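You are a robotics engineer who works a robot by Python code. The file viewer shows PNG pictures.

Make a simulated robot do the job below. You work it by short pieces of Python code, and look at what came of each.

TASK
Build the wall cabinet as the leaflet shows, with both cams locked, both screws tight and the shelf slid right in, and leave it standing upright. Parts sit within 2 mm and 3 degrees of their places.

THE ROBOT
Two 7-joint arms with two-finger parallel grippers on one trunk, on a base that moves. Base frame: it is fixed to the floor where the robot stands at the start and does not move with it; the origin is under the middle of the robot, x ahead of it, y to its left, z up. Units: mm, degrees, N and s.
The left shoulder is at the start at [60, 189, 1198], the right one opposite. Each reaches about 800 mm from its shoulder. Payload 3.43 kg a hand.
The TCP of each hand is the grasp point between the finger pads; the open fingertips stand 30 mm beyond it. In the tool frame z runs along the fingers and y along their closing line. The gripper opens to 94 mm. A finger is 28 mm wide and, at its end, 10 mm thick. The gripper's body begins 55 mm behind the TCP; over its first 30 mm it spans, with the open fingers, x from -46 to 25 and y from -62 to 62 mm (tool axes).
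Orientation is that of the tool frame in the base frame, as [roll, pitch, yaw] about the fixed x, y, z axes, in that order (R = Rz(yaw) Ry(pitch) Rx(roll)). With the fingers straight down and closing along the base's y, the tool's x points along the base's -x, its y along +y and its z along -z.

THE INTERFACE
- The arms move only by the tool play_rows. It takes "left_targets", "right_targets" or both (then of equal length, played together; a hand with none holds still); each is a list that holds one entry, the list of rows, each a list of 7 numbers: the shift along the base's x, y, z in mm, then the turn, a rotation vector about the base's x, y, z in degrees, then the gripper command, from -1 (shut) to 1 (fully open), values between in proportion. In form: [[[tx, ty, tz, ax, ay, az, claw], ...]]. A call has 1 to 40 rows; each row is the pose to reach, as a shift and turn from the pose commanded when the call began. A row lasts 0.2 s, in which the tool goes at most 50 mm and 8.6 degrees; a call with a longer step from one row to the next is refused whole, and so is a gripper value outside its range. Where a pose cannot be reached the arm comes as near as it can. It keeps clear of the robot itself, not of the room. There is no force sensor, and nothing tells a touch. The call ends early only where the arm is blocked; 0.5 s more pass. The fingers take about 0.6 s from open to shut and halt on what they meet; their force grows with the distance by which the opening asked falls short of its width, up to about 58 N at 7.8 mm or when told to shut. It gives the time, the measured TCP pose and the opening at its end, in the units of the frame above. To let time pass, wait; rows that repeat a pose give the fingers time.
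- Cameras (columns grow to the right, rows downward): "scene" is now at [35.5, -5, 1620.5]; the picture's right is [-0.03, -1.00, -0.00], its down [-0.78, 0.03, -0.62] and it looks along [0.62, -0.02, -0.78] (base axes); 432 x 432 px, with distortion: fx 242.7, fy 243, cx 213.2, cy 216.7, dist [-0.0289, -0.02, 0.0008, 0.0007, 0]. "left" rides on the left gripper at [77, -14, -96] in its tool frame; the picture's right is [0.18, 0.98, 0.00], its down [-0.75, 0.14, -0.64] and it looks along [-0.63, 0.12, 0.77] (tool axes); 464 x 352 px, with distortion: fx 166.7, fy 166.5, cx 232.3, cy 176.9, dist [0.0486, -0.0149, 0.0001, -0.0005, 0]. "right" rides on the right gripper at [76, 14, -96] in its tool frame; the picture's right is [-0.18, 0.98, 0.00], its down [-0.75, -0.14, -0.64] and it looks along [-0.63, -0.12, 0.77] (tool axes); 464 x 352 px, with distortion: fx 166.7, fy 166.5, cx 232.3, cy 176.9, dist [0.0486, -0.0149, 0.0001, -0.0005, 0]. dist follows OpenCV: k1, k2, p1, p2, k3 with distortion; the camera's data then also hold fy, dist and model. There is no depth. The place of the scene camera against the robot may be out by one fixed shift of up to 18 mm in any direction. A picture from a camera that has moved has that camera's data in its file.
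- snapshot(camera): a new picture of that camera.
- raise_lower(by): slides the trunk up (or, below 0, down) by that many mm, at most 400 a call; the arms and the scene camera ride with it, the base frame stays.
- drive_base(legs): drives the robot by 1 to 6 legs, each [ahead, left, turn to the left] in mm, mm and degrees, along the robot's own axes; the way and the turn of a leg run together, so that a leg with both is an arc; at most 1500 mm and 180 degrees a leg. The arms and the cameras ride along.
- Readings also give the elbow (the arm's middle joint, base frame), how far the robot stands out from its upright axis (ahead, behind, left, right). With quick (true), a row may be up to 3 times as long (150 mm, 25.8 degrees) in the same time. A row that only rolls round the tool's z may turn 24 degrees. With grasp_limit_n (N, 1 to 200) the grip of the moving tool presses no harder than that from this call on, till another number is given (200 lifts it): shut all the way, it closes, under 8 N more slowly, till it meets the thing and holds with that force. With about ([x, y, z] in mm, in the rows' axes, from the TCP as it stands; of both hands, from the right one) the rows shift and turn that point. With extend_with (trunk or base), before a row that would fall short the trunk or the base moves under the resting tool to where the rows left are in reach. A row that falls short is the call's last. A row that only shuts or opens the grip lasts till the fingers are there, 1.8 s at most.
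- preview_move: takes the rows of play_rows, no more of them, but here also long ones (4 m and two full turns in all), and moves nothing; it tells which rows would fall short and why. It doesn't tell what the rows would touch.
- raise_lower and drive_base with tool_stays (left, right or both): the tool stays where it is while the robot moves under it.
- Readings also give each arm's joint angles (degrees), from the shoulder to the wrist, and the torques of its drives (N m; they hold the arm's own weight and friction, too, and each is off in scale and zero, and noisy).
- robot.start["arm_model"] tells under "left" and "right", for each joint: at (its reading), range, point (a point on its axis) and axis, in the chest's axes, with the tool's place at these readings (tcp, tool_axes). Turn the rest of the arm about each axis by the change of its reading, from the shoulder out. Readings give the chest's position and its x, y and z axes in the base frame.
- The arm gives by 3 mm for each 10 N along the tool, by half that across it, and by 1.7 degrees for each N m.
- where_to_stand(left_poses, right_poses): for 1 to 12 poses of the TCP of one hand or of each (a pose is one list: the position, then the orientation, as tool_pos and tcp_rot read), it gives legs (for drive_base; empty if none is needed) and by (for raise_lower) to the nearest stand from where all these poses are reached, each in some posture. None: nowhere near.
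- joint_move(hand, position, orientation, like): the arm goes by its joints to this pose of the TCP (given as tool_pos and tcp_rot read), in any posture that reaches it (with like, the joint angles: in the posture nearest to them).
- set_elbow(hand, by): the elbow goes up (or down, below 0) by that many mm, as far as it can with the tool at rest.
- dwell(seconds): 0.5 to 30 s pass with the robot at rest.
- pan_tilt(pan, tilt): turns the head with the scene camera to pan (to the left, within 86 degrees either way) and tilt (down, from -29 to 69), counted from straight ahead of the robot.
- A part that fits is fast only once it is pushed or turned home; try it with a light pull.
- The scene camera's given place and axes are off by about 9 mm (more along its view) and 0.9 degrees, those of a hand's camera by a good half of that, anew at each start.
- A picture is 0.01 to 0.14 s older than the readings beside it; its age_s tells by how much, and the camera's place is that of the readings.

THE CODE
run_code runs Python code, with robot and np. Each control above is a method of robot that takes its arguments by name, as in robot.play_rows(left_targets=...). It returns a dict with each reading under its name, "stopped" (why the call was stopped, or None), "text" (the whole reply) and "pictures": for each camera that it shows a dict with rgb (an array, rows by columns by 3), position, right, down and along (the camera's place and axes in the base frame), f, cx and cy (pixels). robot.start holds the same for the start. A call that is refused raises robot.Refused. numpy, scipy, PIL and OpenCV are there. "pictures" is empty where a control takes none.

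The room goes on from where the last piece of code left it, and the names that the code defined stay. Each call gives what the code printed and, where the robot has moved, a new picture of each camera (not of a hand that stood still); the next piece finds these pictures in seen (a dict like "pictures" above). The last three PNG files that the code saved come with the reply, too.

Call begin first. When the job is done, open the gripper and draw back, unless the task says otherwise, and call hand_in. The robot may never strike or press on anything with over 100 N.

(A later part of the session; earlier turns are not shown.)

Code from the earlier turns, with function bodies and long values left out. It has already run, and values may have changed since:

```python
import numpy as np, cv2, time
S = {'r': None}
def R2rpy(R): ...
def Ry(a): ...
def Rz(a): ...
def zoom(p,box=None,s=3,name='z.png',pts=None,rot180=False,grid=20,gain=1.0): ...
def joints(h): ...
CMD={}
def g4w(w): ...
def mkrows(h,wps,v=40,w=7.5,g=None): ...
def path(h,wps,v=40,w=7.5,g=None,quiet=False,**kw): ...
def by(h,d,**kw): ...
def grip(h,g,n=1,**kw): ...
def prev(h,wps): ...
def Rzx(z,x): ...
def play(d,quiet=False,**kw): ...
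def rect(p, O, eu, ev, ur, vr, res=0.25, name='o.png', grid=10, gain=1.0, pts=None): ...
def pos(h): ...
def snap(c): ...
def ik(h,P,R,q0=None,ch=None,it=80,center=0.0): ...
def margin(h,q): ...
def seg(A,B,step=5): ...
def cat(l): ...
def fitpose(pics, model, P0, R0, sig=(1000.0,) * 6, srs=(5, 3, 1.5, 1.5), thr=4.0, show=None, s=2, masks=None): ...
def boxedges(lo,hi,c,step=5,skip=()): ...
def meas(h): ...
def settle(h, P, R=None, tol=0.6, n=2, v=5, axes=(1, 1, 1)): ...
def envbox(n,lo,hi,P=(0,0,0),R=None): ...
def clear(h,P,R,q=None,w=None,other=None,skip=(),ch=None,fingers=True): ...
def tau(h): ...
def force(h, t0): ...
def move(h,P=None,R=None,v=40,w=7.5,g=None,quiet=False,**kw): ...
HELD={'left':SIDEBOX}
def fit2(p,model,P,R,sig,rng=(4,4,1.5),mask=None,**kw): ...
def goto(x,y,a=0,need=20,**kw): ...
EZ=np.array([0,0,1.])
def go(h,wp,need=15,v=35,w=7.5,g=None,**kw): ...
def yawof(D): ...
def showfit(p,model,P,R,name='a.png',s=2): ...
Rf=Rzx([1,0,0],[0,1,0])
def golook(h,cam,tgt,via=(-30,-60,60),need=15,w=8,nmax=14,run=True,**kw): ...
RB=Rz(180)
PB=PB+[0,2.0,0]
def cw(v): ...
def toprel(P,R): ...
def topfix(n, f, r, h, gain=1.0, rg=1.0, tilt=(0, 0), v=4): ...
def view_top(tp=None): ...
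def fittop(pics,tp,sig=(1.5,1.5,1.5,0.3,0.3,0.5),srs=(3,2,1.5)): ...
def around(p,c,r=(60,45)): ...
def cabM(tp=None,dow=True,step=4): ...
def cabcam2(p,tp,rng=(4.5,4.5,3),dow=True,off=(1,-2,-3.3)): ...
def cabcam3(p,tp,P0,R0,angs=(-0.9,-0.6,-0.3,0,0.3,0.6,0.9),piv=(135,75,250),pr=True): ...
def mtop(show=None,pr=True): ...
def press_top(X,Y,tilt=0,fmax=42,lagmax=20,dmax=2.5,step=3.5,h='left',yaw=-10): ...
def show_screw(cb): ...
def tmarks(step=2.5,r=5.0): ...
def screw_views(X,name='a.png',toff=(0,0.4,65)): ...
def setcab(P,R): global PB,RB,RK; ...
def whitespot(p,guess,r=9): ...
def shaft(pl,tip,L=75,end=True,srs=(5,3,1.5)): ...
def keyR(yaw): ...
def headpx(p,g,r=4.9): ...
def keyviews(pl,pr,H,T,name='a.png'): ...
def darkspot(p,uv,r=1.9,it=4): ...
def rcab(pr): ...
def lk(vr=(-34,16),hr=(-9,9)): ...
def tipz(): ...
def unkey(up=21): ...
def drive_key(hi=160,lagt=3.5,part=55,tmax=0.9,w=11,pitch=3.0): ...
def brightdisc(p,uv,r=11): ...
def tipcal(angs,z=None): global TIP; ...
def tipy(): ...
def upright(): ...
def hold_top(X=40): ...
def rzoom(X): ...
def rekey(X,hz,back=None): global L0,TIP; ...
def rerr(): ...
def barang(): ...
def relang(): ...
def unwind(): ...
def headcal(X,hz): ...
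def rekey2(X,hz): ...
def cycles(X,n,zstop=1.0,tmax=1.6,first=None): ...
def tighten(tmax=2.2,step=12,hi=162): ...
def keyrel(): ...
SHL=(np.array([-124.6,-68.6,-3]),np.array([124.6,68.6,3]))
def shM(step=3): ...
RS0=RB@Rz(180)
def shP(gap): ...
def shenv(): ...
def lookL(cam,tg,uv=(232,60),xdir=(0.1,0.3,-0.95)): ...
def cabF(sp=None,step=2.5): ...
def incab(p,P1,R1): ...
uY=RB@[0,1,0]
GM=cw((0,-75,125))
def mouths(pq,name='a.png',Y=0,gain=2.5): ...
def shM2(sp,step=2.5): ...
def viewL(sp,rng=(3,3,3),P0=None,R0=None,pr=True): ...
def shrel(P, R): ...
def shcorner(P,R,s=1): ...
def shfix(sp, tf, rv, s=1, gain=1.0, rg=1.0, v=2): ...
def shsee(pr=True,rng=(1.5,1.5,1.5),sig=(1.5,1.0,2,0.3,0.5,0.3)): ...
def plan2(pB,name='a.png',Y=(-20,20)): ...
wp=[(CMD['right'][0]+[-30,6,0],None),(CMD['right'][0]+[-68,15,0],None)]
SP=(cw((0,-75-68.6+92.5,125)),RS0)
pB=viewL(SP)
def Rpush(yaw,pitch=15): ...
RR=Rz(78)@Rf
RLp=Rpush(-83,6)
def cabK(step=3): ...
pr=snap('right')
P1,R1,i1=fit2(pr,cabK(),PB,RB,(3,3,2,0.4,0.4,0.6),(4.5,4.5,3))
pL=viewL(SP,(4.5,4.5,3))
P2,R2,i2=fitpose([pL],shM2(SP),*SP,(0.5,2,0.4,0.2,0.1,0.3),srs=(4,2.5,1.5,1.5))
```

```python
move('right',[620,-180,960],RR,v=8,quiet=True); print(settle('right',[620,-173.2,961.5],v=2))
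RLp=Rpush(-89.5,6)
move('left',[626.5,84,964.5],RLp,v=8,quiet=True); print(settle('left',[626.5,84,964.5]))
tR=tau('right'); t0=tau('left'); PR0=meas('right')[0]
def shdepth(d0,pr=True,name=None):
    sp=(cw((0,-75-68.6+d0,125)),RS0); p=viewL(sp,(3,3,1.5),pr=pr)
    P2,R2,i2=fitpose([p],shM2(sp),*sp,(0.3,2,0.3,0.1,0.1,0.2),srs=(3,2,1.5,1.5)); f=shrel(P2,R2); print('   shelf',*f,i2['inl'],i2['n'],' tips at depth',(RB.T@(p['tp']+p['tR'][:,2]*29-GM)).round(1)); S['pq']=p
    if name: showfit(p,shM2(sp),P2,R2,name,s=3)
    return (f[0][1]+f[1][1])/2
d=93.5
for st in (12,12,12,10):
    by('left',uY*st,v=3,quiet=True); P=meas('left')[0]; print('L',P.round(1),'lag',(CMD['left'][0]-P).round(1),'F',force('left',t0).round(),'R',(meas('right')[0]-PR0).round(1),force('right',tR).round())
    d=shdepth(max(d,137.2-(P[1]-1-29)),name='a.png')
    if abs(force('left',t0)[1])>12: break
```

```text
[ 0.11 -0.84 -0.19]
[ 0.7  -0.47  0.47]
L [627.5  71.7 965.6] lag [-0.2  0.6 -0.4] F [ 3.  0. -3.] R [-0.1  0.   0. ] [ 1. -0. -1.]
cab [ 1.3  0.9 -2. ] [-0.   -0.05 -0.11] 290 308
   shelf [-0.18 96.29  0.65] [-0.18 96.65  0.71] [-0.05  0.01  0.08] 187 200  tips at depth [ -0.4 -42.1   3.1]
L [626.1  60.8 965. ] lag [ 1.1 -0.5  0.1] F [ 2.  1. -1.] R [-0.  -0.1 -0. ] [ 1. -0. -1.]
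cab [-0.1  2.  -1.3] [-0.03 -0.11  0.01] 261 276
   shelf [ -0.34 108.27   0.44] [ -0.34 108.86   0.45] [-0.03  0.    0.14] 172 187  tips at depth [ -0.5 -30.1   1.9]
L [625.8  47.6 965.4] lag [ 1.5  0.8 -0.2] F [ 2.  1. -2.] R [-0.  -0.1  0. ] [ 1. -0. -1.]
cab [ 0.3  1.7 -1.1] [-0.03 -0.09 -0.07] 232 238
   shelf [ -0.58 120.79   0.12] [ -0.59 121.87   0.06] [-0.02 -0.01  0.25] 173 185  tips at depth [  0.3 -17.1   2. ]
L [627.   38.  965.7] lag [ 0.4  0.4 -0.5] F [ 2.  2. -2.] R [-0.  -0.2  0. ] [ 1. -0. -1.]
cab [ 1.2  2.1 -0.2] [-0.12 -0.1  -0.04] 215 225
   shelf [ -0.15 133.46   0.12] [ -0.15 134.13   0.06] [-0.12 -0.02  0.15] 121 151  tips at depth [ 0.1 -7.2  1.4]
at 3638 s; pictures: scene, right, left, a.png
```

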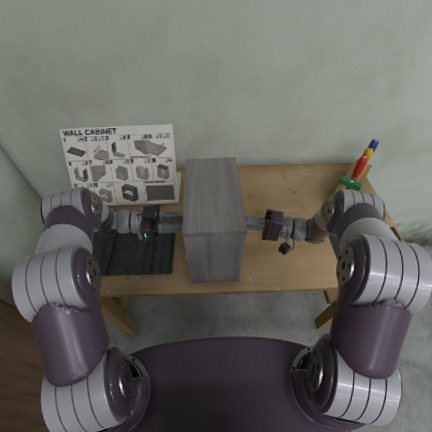

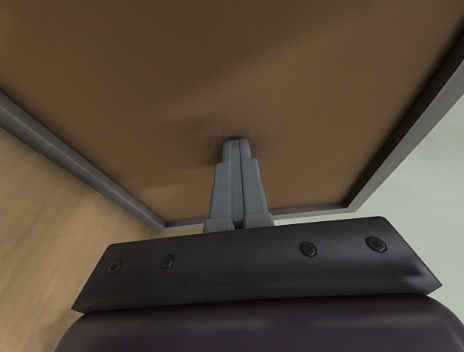

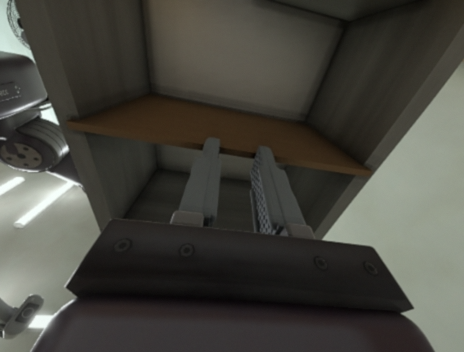

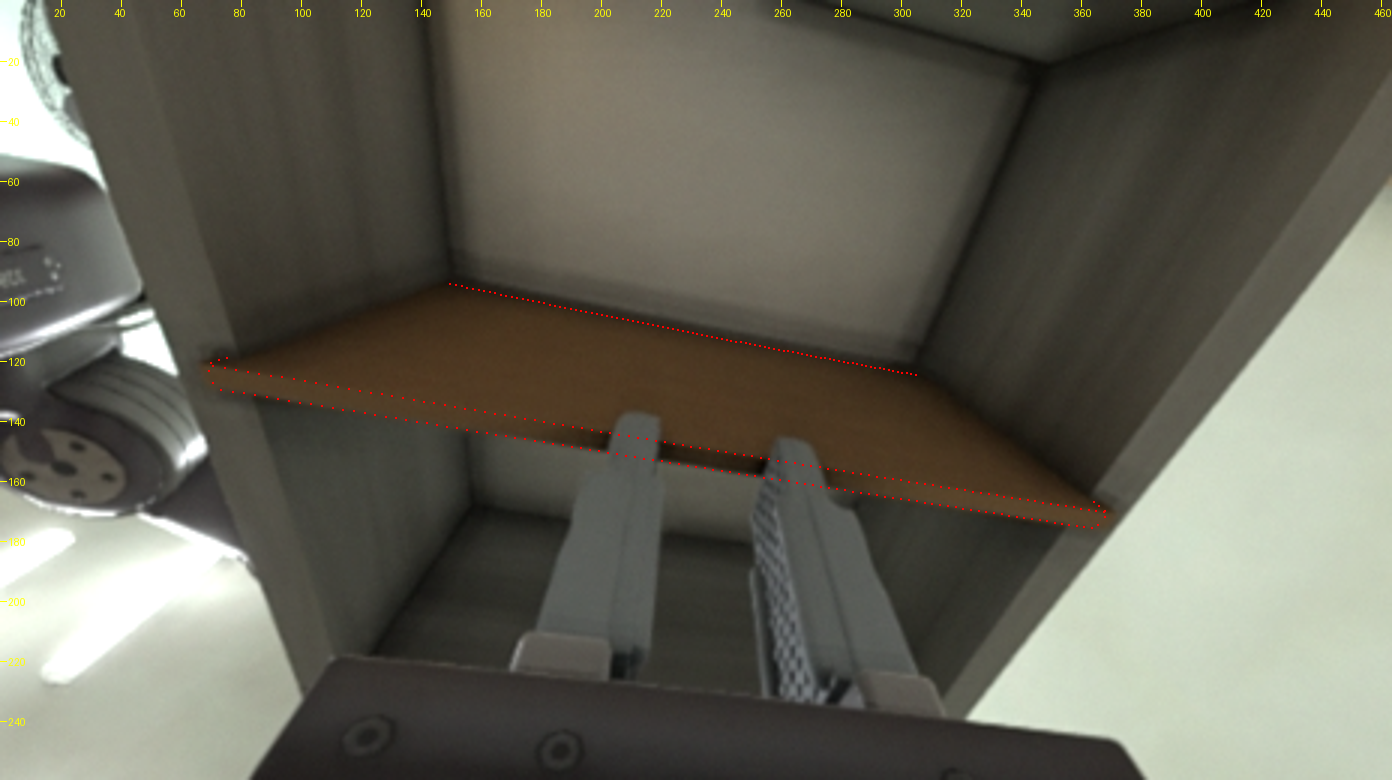

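```python
t0=tau('left'); tR=tau('right'); l0=(CMD['left'][0]-meas('left')[0])@uY
for k in range(14):
    by('left',uY*2.2,v=1.1,quiet=True); P=meas('left')[0]; Fl=force('left',t0); Fr=force('right',tR); lag=(CMD['left'][0]-P)@uY-l0
    p=viewL((cw((0,-75-68.6+137,125)),RS0),(3,4.5,1.5),pr=False); cb=S['cab'][0]+S['cab'][1]@[0,-75,125]-GM
    print('L',P.round(1),'lag',round(lag,1),'F',Fl.round(),'R',(meas('right')[0]-PR0).round(1),Fr.round(),'cab',cb.round(1),'tips',(RB.T@(p['tp']+p['tR'][:,2]*29-GM)).round(1))
    if abs(Fl[1])>24 or abs(Fr[1])>24 or lag>9: break
```

```text
L [626.4  36.2 965.7] lag 0.4 F [-0. -2.  0.] R [ 0.  -0.2  0. ] [ 0.  0. -0.] cab [ 0.8  2.1 -0.1] tips [ 0.2 -5.3  1.3]
L [626.4  33.9 965.3] lag 0.3 F [ 2. -1. -2.] R [-0.  -0.1  0. ] [-1. -0.  1.] cab [ 0.7  2.3 -0. ] tips [ 0.1 -2.9  0.9]
L [627.6  32.2 965.5] lag 0.8 F [-1. -2. -0.] R [-0.  -0.1  0. ] [-0.  0.  0.] cab [1.7 2.8 0. ] tips [-0.  -0.6  1. ]
L [626.2  30.1 965.7] lag 0.9 F [-0. -3. -0.] R [-0.1 -0.   0.1] [-0.  0.  0.] cab [ 0.3  1.8 -0. ] tips [-0.1  0.4  1.3]
L [627.   29.1 966.1] lag 2.1 F [ 1. -5. -1.] R [0.1 0.4 0. ] [-1.  0.  1.] cab [0.7 1.8 0. ] tips [-0.4  1.5  1.6]
L [625.8  27.9 964.6] lag 3.2 F [-2. -8.  1.] R [0.  0.3 0.1] [ 1.  1. -1.] cab [-0.5  0.9  0. ] tips [-0.4  1.7  0.1]
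L [626.6  26.7 965.3] lag 4.1 F [ -0. -10.  -1.] R [-0.3 -0.3 -1.1] [ 1.  4. -1.] cab [ 0.1 -0.3  0. ] tips [-0.5  1.8  0.8]
L [626.2  26.  965.5] lag 5.6 F [  1. -13.  -0.] R [ 0.2 -1.5 -0.4] [ 2.  9. -1.] cab [-0.  -0.9 -0. ] tips [-0.3  1.8  1. ]
L [627.1  24.3 966.5] lag 6.1 F [  2. -18.  -1.] R [-0.  -3.3 -0.2] [ 2. 11. -1.] cab [ 0.7 -2.5 -0.1] tips [-0.4  1.9  2.1]
L [627.6  23.8 966. ] lag 7.8 F [  3. -18.  -4.] R [ 0.3 -3.5 -0.6] [ 2. 16.  0.] cab [ 1. -3.  0.] tips [-0.5  1.9  1.4]
L [627.3  22.  965.1] lag 8.2 F [ -2. -25.   2.] R [ 0.2 -4.6 -0.4] [ 3. 18. -1.] cab [ 0.8 -4.7 -0. ] tips [-0.4  1.9  0.5]
at 3645 s; pictures: scene, right, left
```

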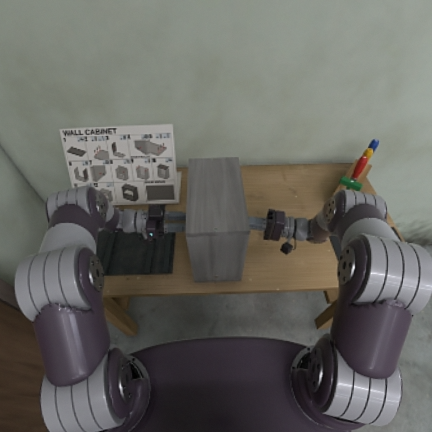

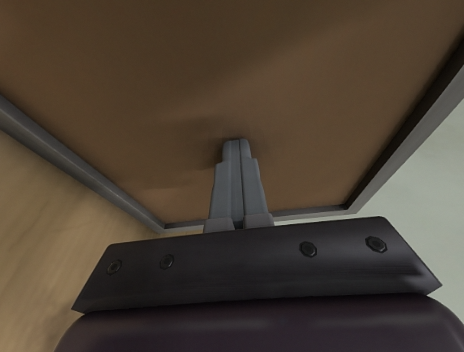

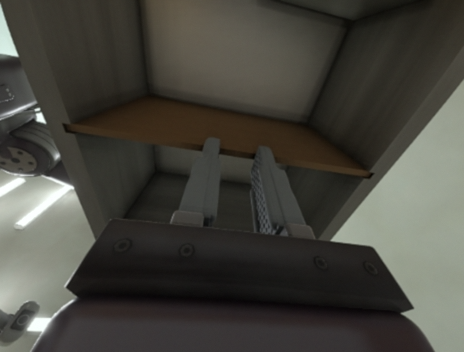

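```python
play({'left':mkrows('left',[(CMD['left'][0]-uY*12,None)],1.5,5),'right':mkrows('right',[(CMD['right'][0]+uY*12,None)],1.5,5)},quiet=True)
play({'left':mkrows('left',[(CMD['left'][0]-uY*50,None)],10,5),'right':mkrows('right',[(CMD['right'][0]+uY*50,None)],10,5)},quiet=True)
SP=(cw((0,-75-68.6+138.5,125)),RS0)
p=snap('left'); P1,R1,i1=fit2(p,cabF(SP),PB+[0,-5,0],RB,(2,2,2,0.4,0.4,0.6),(3,4.5,3)); print(P1-PB,yawof(R1),i1['inl'],i1['n'])
setcab(np.r_[(P1+R1@[0,-75,125]-Rz(yawof(R1))@[0,-75,125])[:2]-[0.3,1.0],836.5],Rz(yawof(R1))); uX=RB@[1,0,0]; uY=RB@[0,1,0]; GM=cw((0,-75,125)); RS0=RB@Rz(180); print(PB,yawof(RB))
SP=(cw((0,-75-68.6+138.5,125)),RS0); envbox('shelf',SHL[0],SHL[1],*SP)
shdepth(138.5,name='a.png')
```

```text
[ 1.37 -5.14 -2.6 ] -179.80941405772424 311 320
PB [627.46 -81.37 836.5 ] -179.80941405772424
[627.46 -81.37 836.5 ] -179.80941405772424
cab [ 0.2  1.  -2.4] [ 0.05 -0.06  0.08] 319 331
   shelf [  0.1  138.83  -0.16] [  0.1  138.46   0.15] [ 0.02  0.07 -0.09] 170 174  tips at depth [  0.2 -51.8   2.2]
at 3649 s; pictures: scene, right, left, a.png
```

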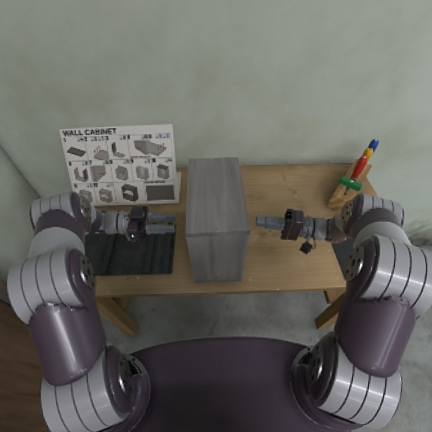

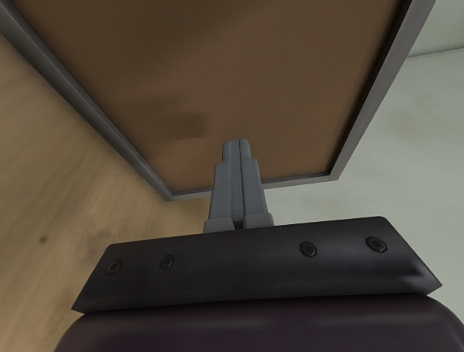

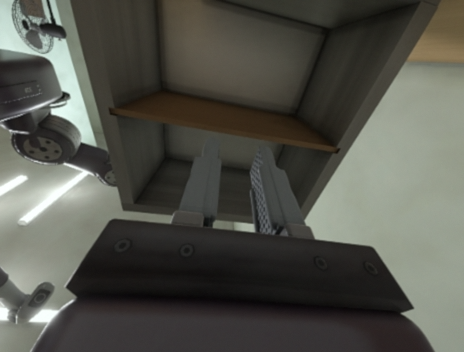

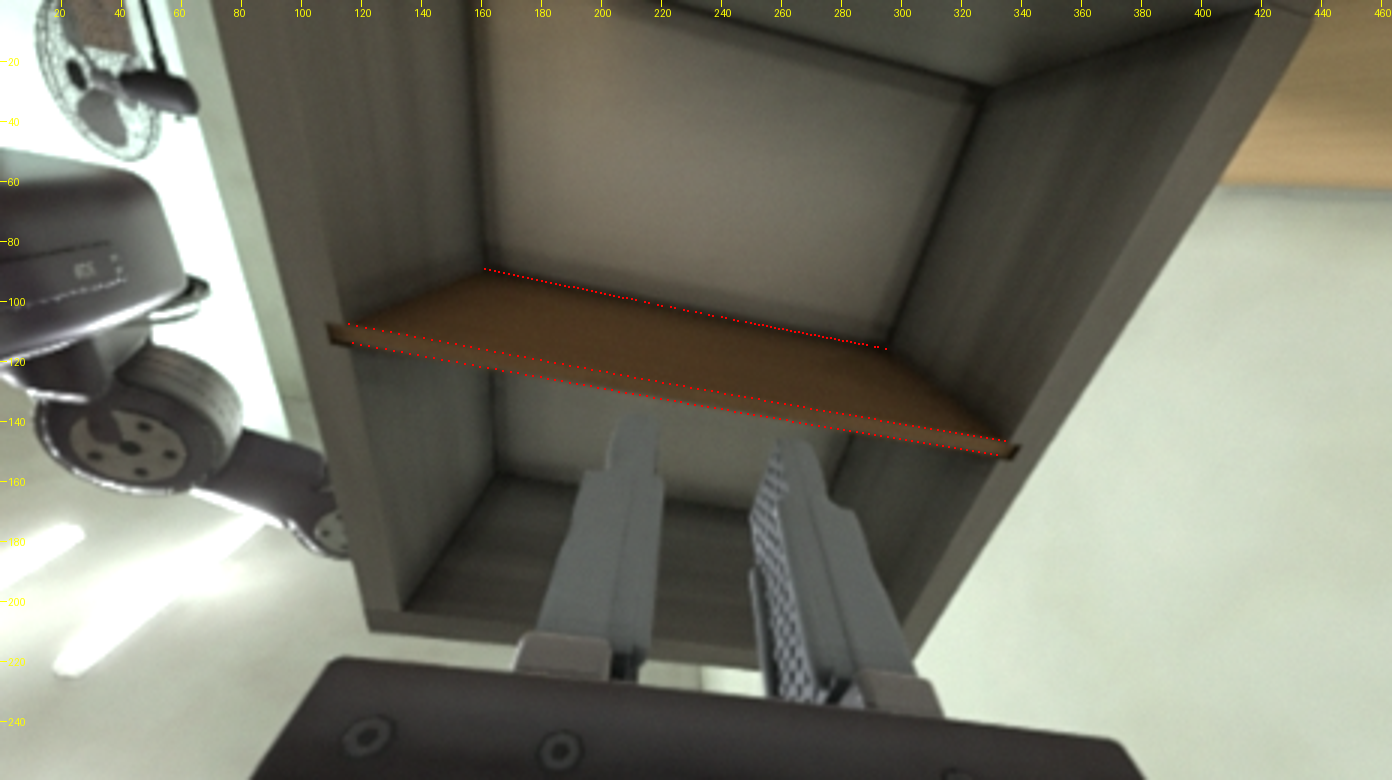

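```python
V1=lookL((627,215,1060),GM+[0,-30,0],(232,70),(0.0,0.5,-0.85))
go('left',[(CMD['left'][0]+[0,30,40],None),V1],v=25,g=-1)
p=viewL(SP); rect(p,GM,uX,EZ,(-150,150),(-150,150),0.35,'a.png',20,1.8)
go('right',[(CMD['right'][0]+[0,-40,60],None)],v=25)
c=golook('right',cw((60,190,380)),cw((0,-5,266)),via=(0,-60,20),need=20,uvs=((232,70),(232,100),(150,80),(320,80)),rolls=range(0,360,15))
pr=snap('right'); rect(pr,cw((0,0,266)),uX,uY,(-150,150),(-90,90),0.3,'b.png',20,1.3)
```

```text
(38.5, 'white') margin 17 [  19.   36.   25.   68. -125.  -86.   48.] 
t=3651.6 left: pos [ 638.8   99.2 1081.8] err [-2.6 -0.2 -0.2] rerr [-0.  -0.   0.1] w 0.0 q [  20.   35.   25.   69. -125.  -86.   47.] 
cab [-0.7  0.5 -2.7] [-0.04 -0.   -0.11] 300 311
(63.8, 'back') margin 16 [  29.   44.   46.   58. -105.  -99.  121.] 
t=3652.7 right: pos [ 619.3 -275.1 1021.4] err [-2.3 -0.6  1.2] rerr [ 0.1 -0.   0. ] w 0.0 q [  29.   41.   47.   59. -105.  -99.  121.] 
look [ 655. -191. 1206.] [ 0.13  0.99 -0.11] [-0.99  0.12 -0.11] (75.8, 'toppanel') [  17.   20.   38.   64. -100.  -95.  140.] (150, 80)
at 3655 s; pictures: scene, right, left, a.png, b.png
```

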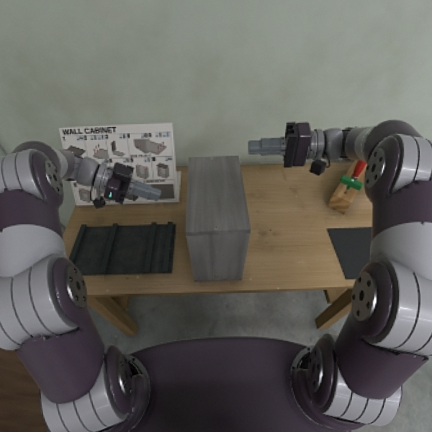

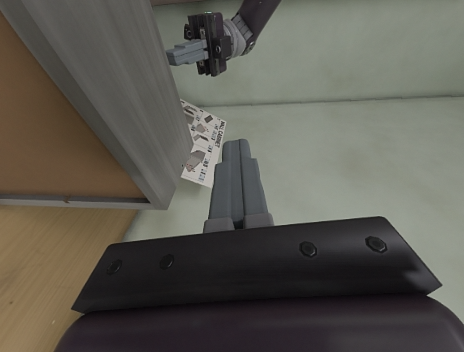

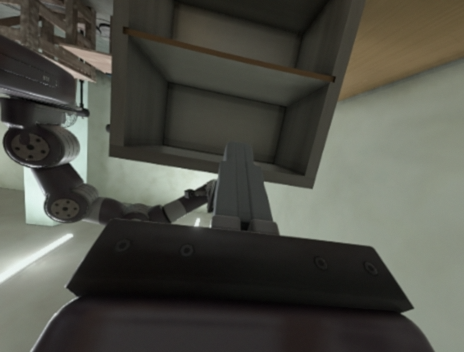

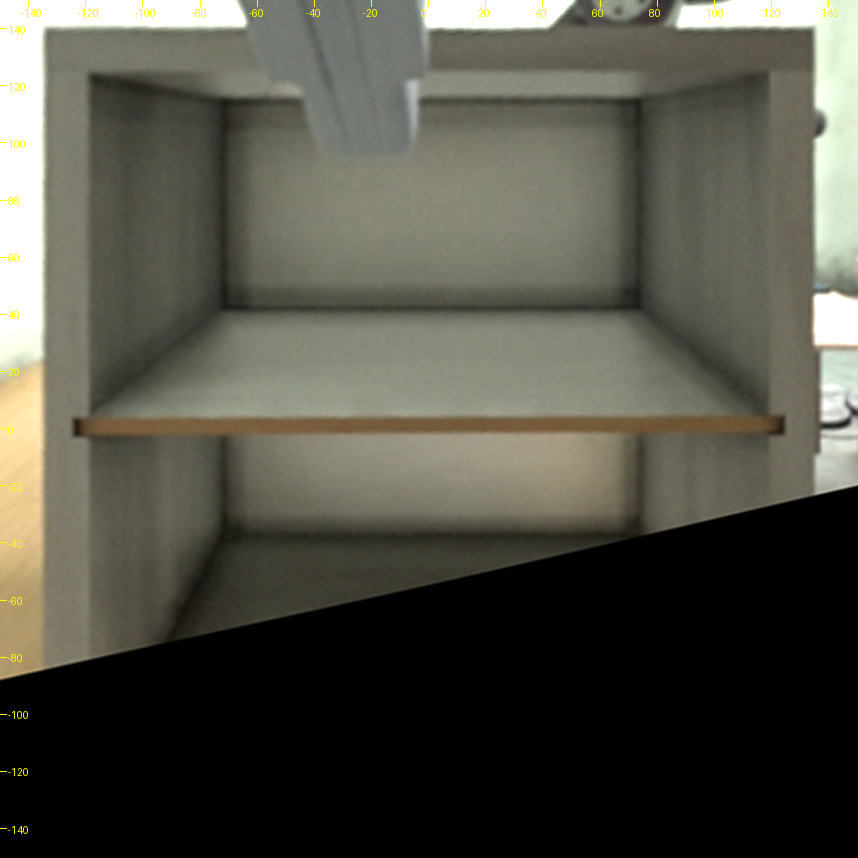

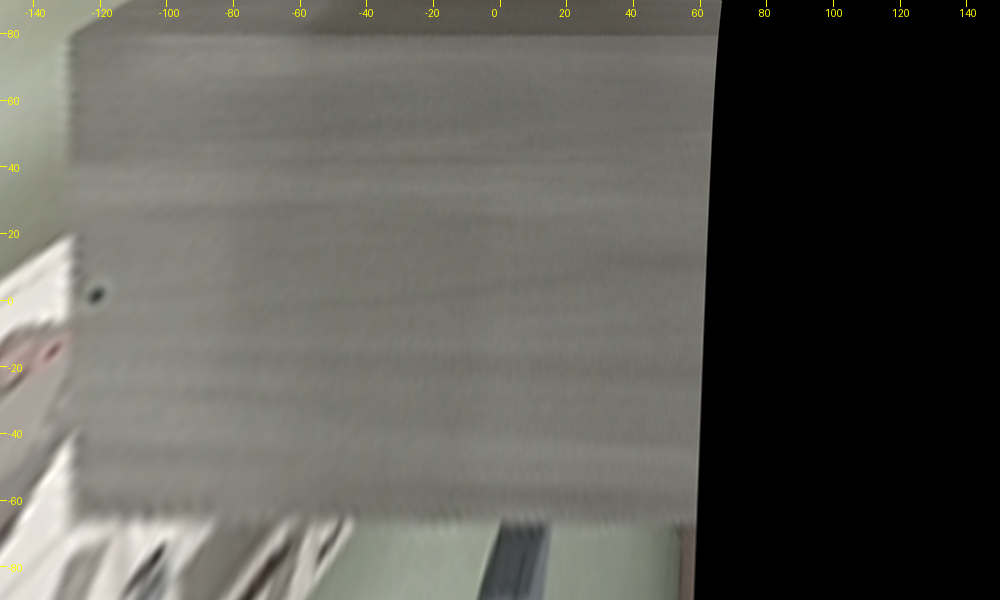

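```python
go('left',[(CMD['left'][0]+[-60,110,40],Rpush(-55))],v=25)
go('right',[(CMD['right'][0]+[-50,-130,-40],Rz(45)@Rf)],v=25)
goto(-90,-70)
go('right',[((400,-150,1080),Rz(25)@Ry(15)@Rf)],v=25)
pr=snap('right'); ps=snap('scene')
def nearM(step=3):
    def m(c): return cat(boxedges((-135,-75,-16),(135,75,266),c,step))
    return m
P1,R1,i1=fit2(pr,nearM(),PB,RB,(3,3,3,0.4,0.4,0.6),(4.5,4.5,4.5)); print(P1-PB,R2rpy(R1),i1['inl'],i1['n']); pq=incab(pr,P1,R1)
rect(pq,cw((135,0,0)),uY,EZ,(-90,90),(-30,280),0.35,'a.png',20,1.3)
```

```text
(87.8, 'toppanel') margin 30 [  42.   14.   36.   93. -105.  -83.   37.] 
t=3657.2 left: pos [ 580.4  209.6 1121.5] err [-1.   0.2 -0.5] rerr [-0.2  0.1 -0.2] w 0.0 q [  43.   15.   36.   93. -105.  -83.   37.] 
(86.3, 'toppanel') margin 20 [ 38.   2.  51.  92. -84. -86. 125.] 
t=3658.9 right: pos [ 603.4 -323.3 1166.7] err [-1.6 -2.2  0.4] rerr [ 0.1  0.1 -0.1] w 0.0 q [ 38.   2.  50.  93. -84. -86. 125.] 
base [-89.6 -66.3  -0.1] None [] L [ 365.  214. 1121.] R [ 386. -319. 1167.]
(58.2, 'sR') margin 5 [ -4. -12.  62. 108. -25. -54. 100.] 
t=3663.3 right: pos [ 398.  -151.6 1082.3] err [-2.  -1.6  2.3] rerr [ 0.2 -0.1  0.1] w 0.0 q [ -4.  -5.  55. 113. -24. -59.  97.] 
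[-1.21 -0.38 -1.83] [   0.08    0.   -179.74] 376 397
at 3663 s; pictures: scene, right, left, a.png
```

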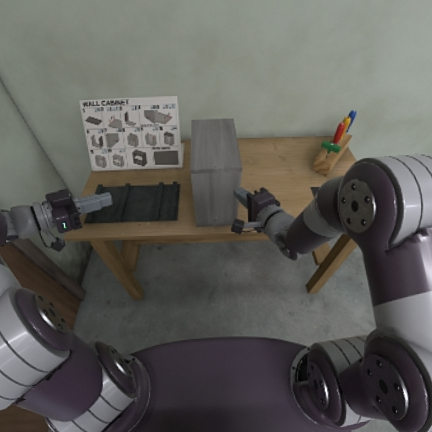

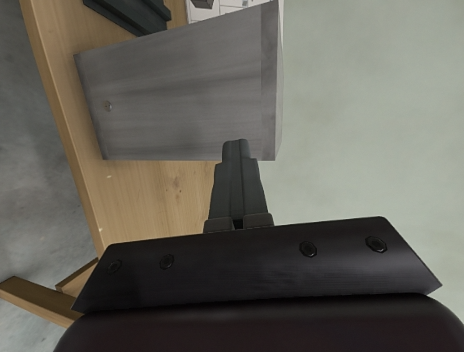

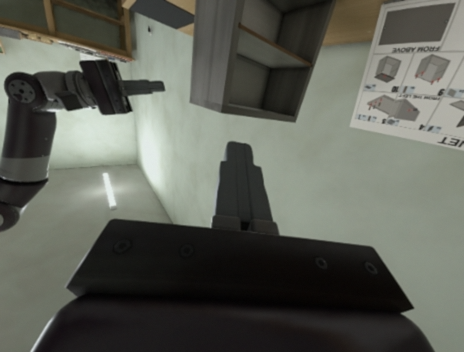

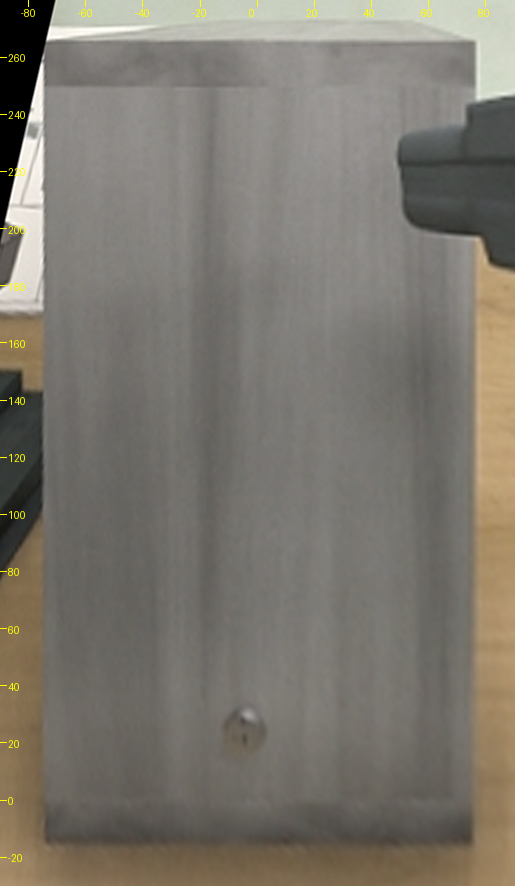

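```python
go('right',[((390,-300,1080),Rz(10)@Rf)],v=25,g=1)
grip('left',1,3,quiet=True)
goto(-220,-70)
robot.dwell(seconds=2)
ps=snap('scene'); zoom(ps,(70,90,370,260),4,'a.png',gain=1.2)
print(pos('left'), pos('right'), S['r']['left_grip_width'], S['r']['right_grip_width'])
```

```text
(60.8, 'sR') margin 14 [ 21.  -0.  65. 107. -31. -83.  94.] 
t=3665.7 right: pos [ 387.4 -299.5 1081.1] err [-2.6  0.5  1.1] rerr [-0.1  0.1  0.3] w 93.8 q [ 21.   1.  64. 108. -32. -84.  93.] 
base [-219.2  -74.8    0.1] None [] L [ 231.  212. 1120.] R [ 257. -302. 1081.]
[ 230.75  212.   1120.4 ] [ 256.68 -301.72 1081.3 ] 93.8 93.8
at 3671 s; pictures: scene, right, left, a.png
```

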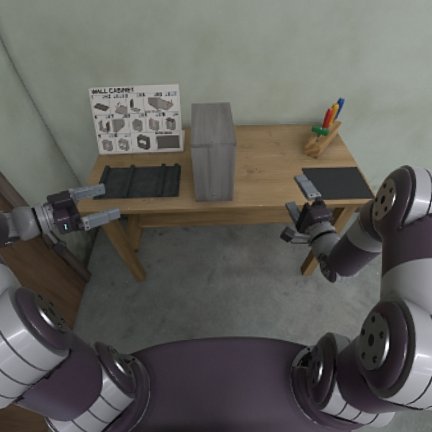

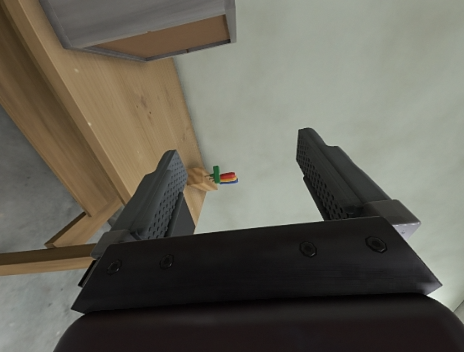

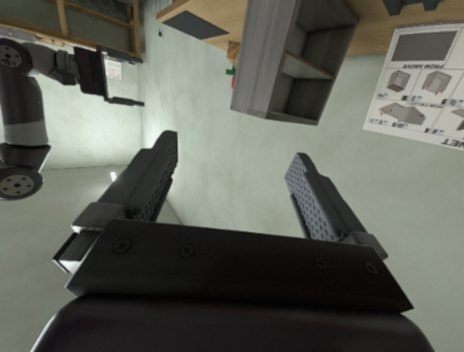

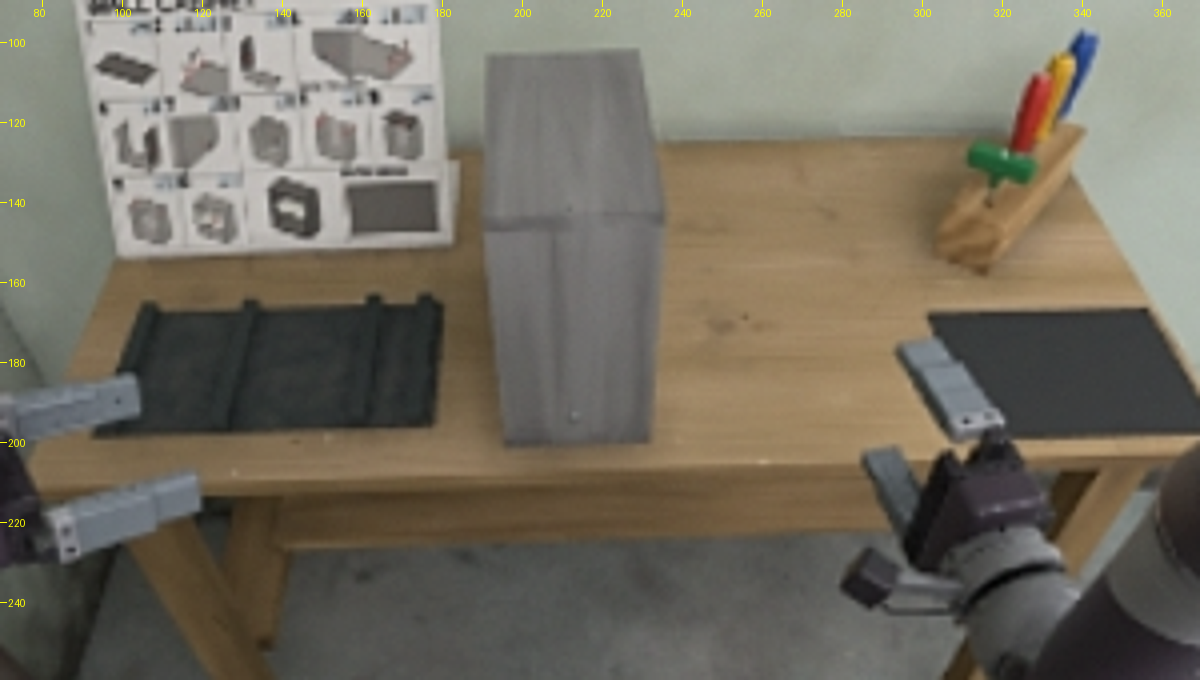

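Request:
hand_in()

```text
Handed in.
```

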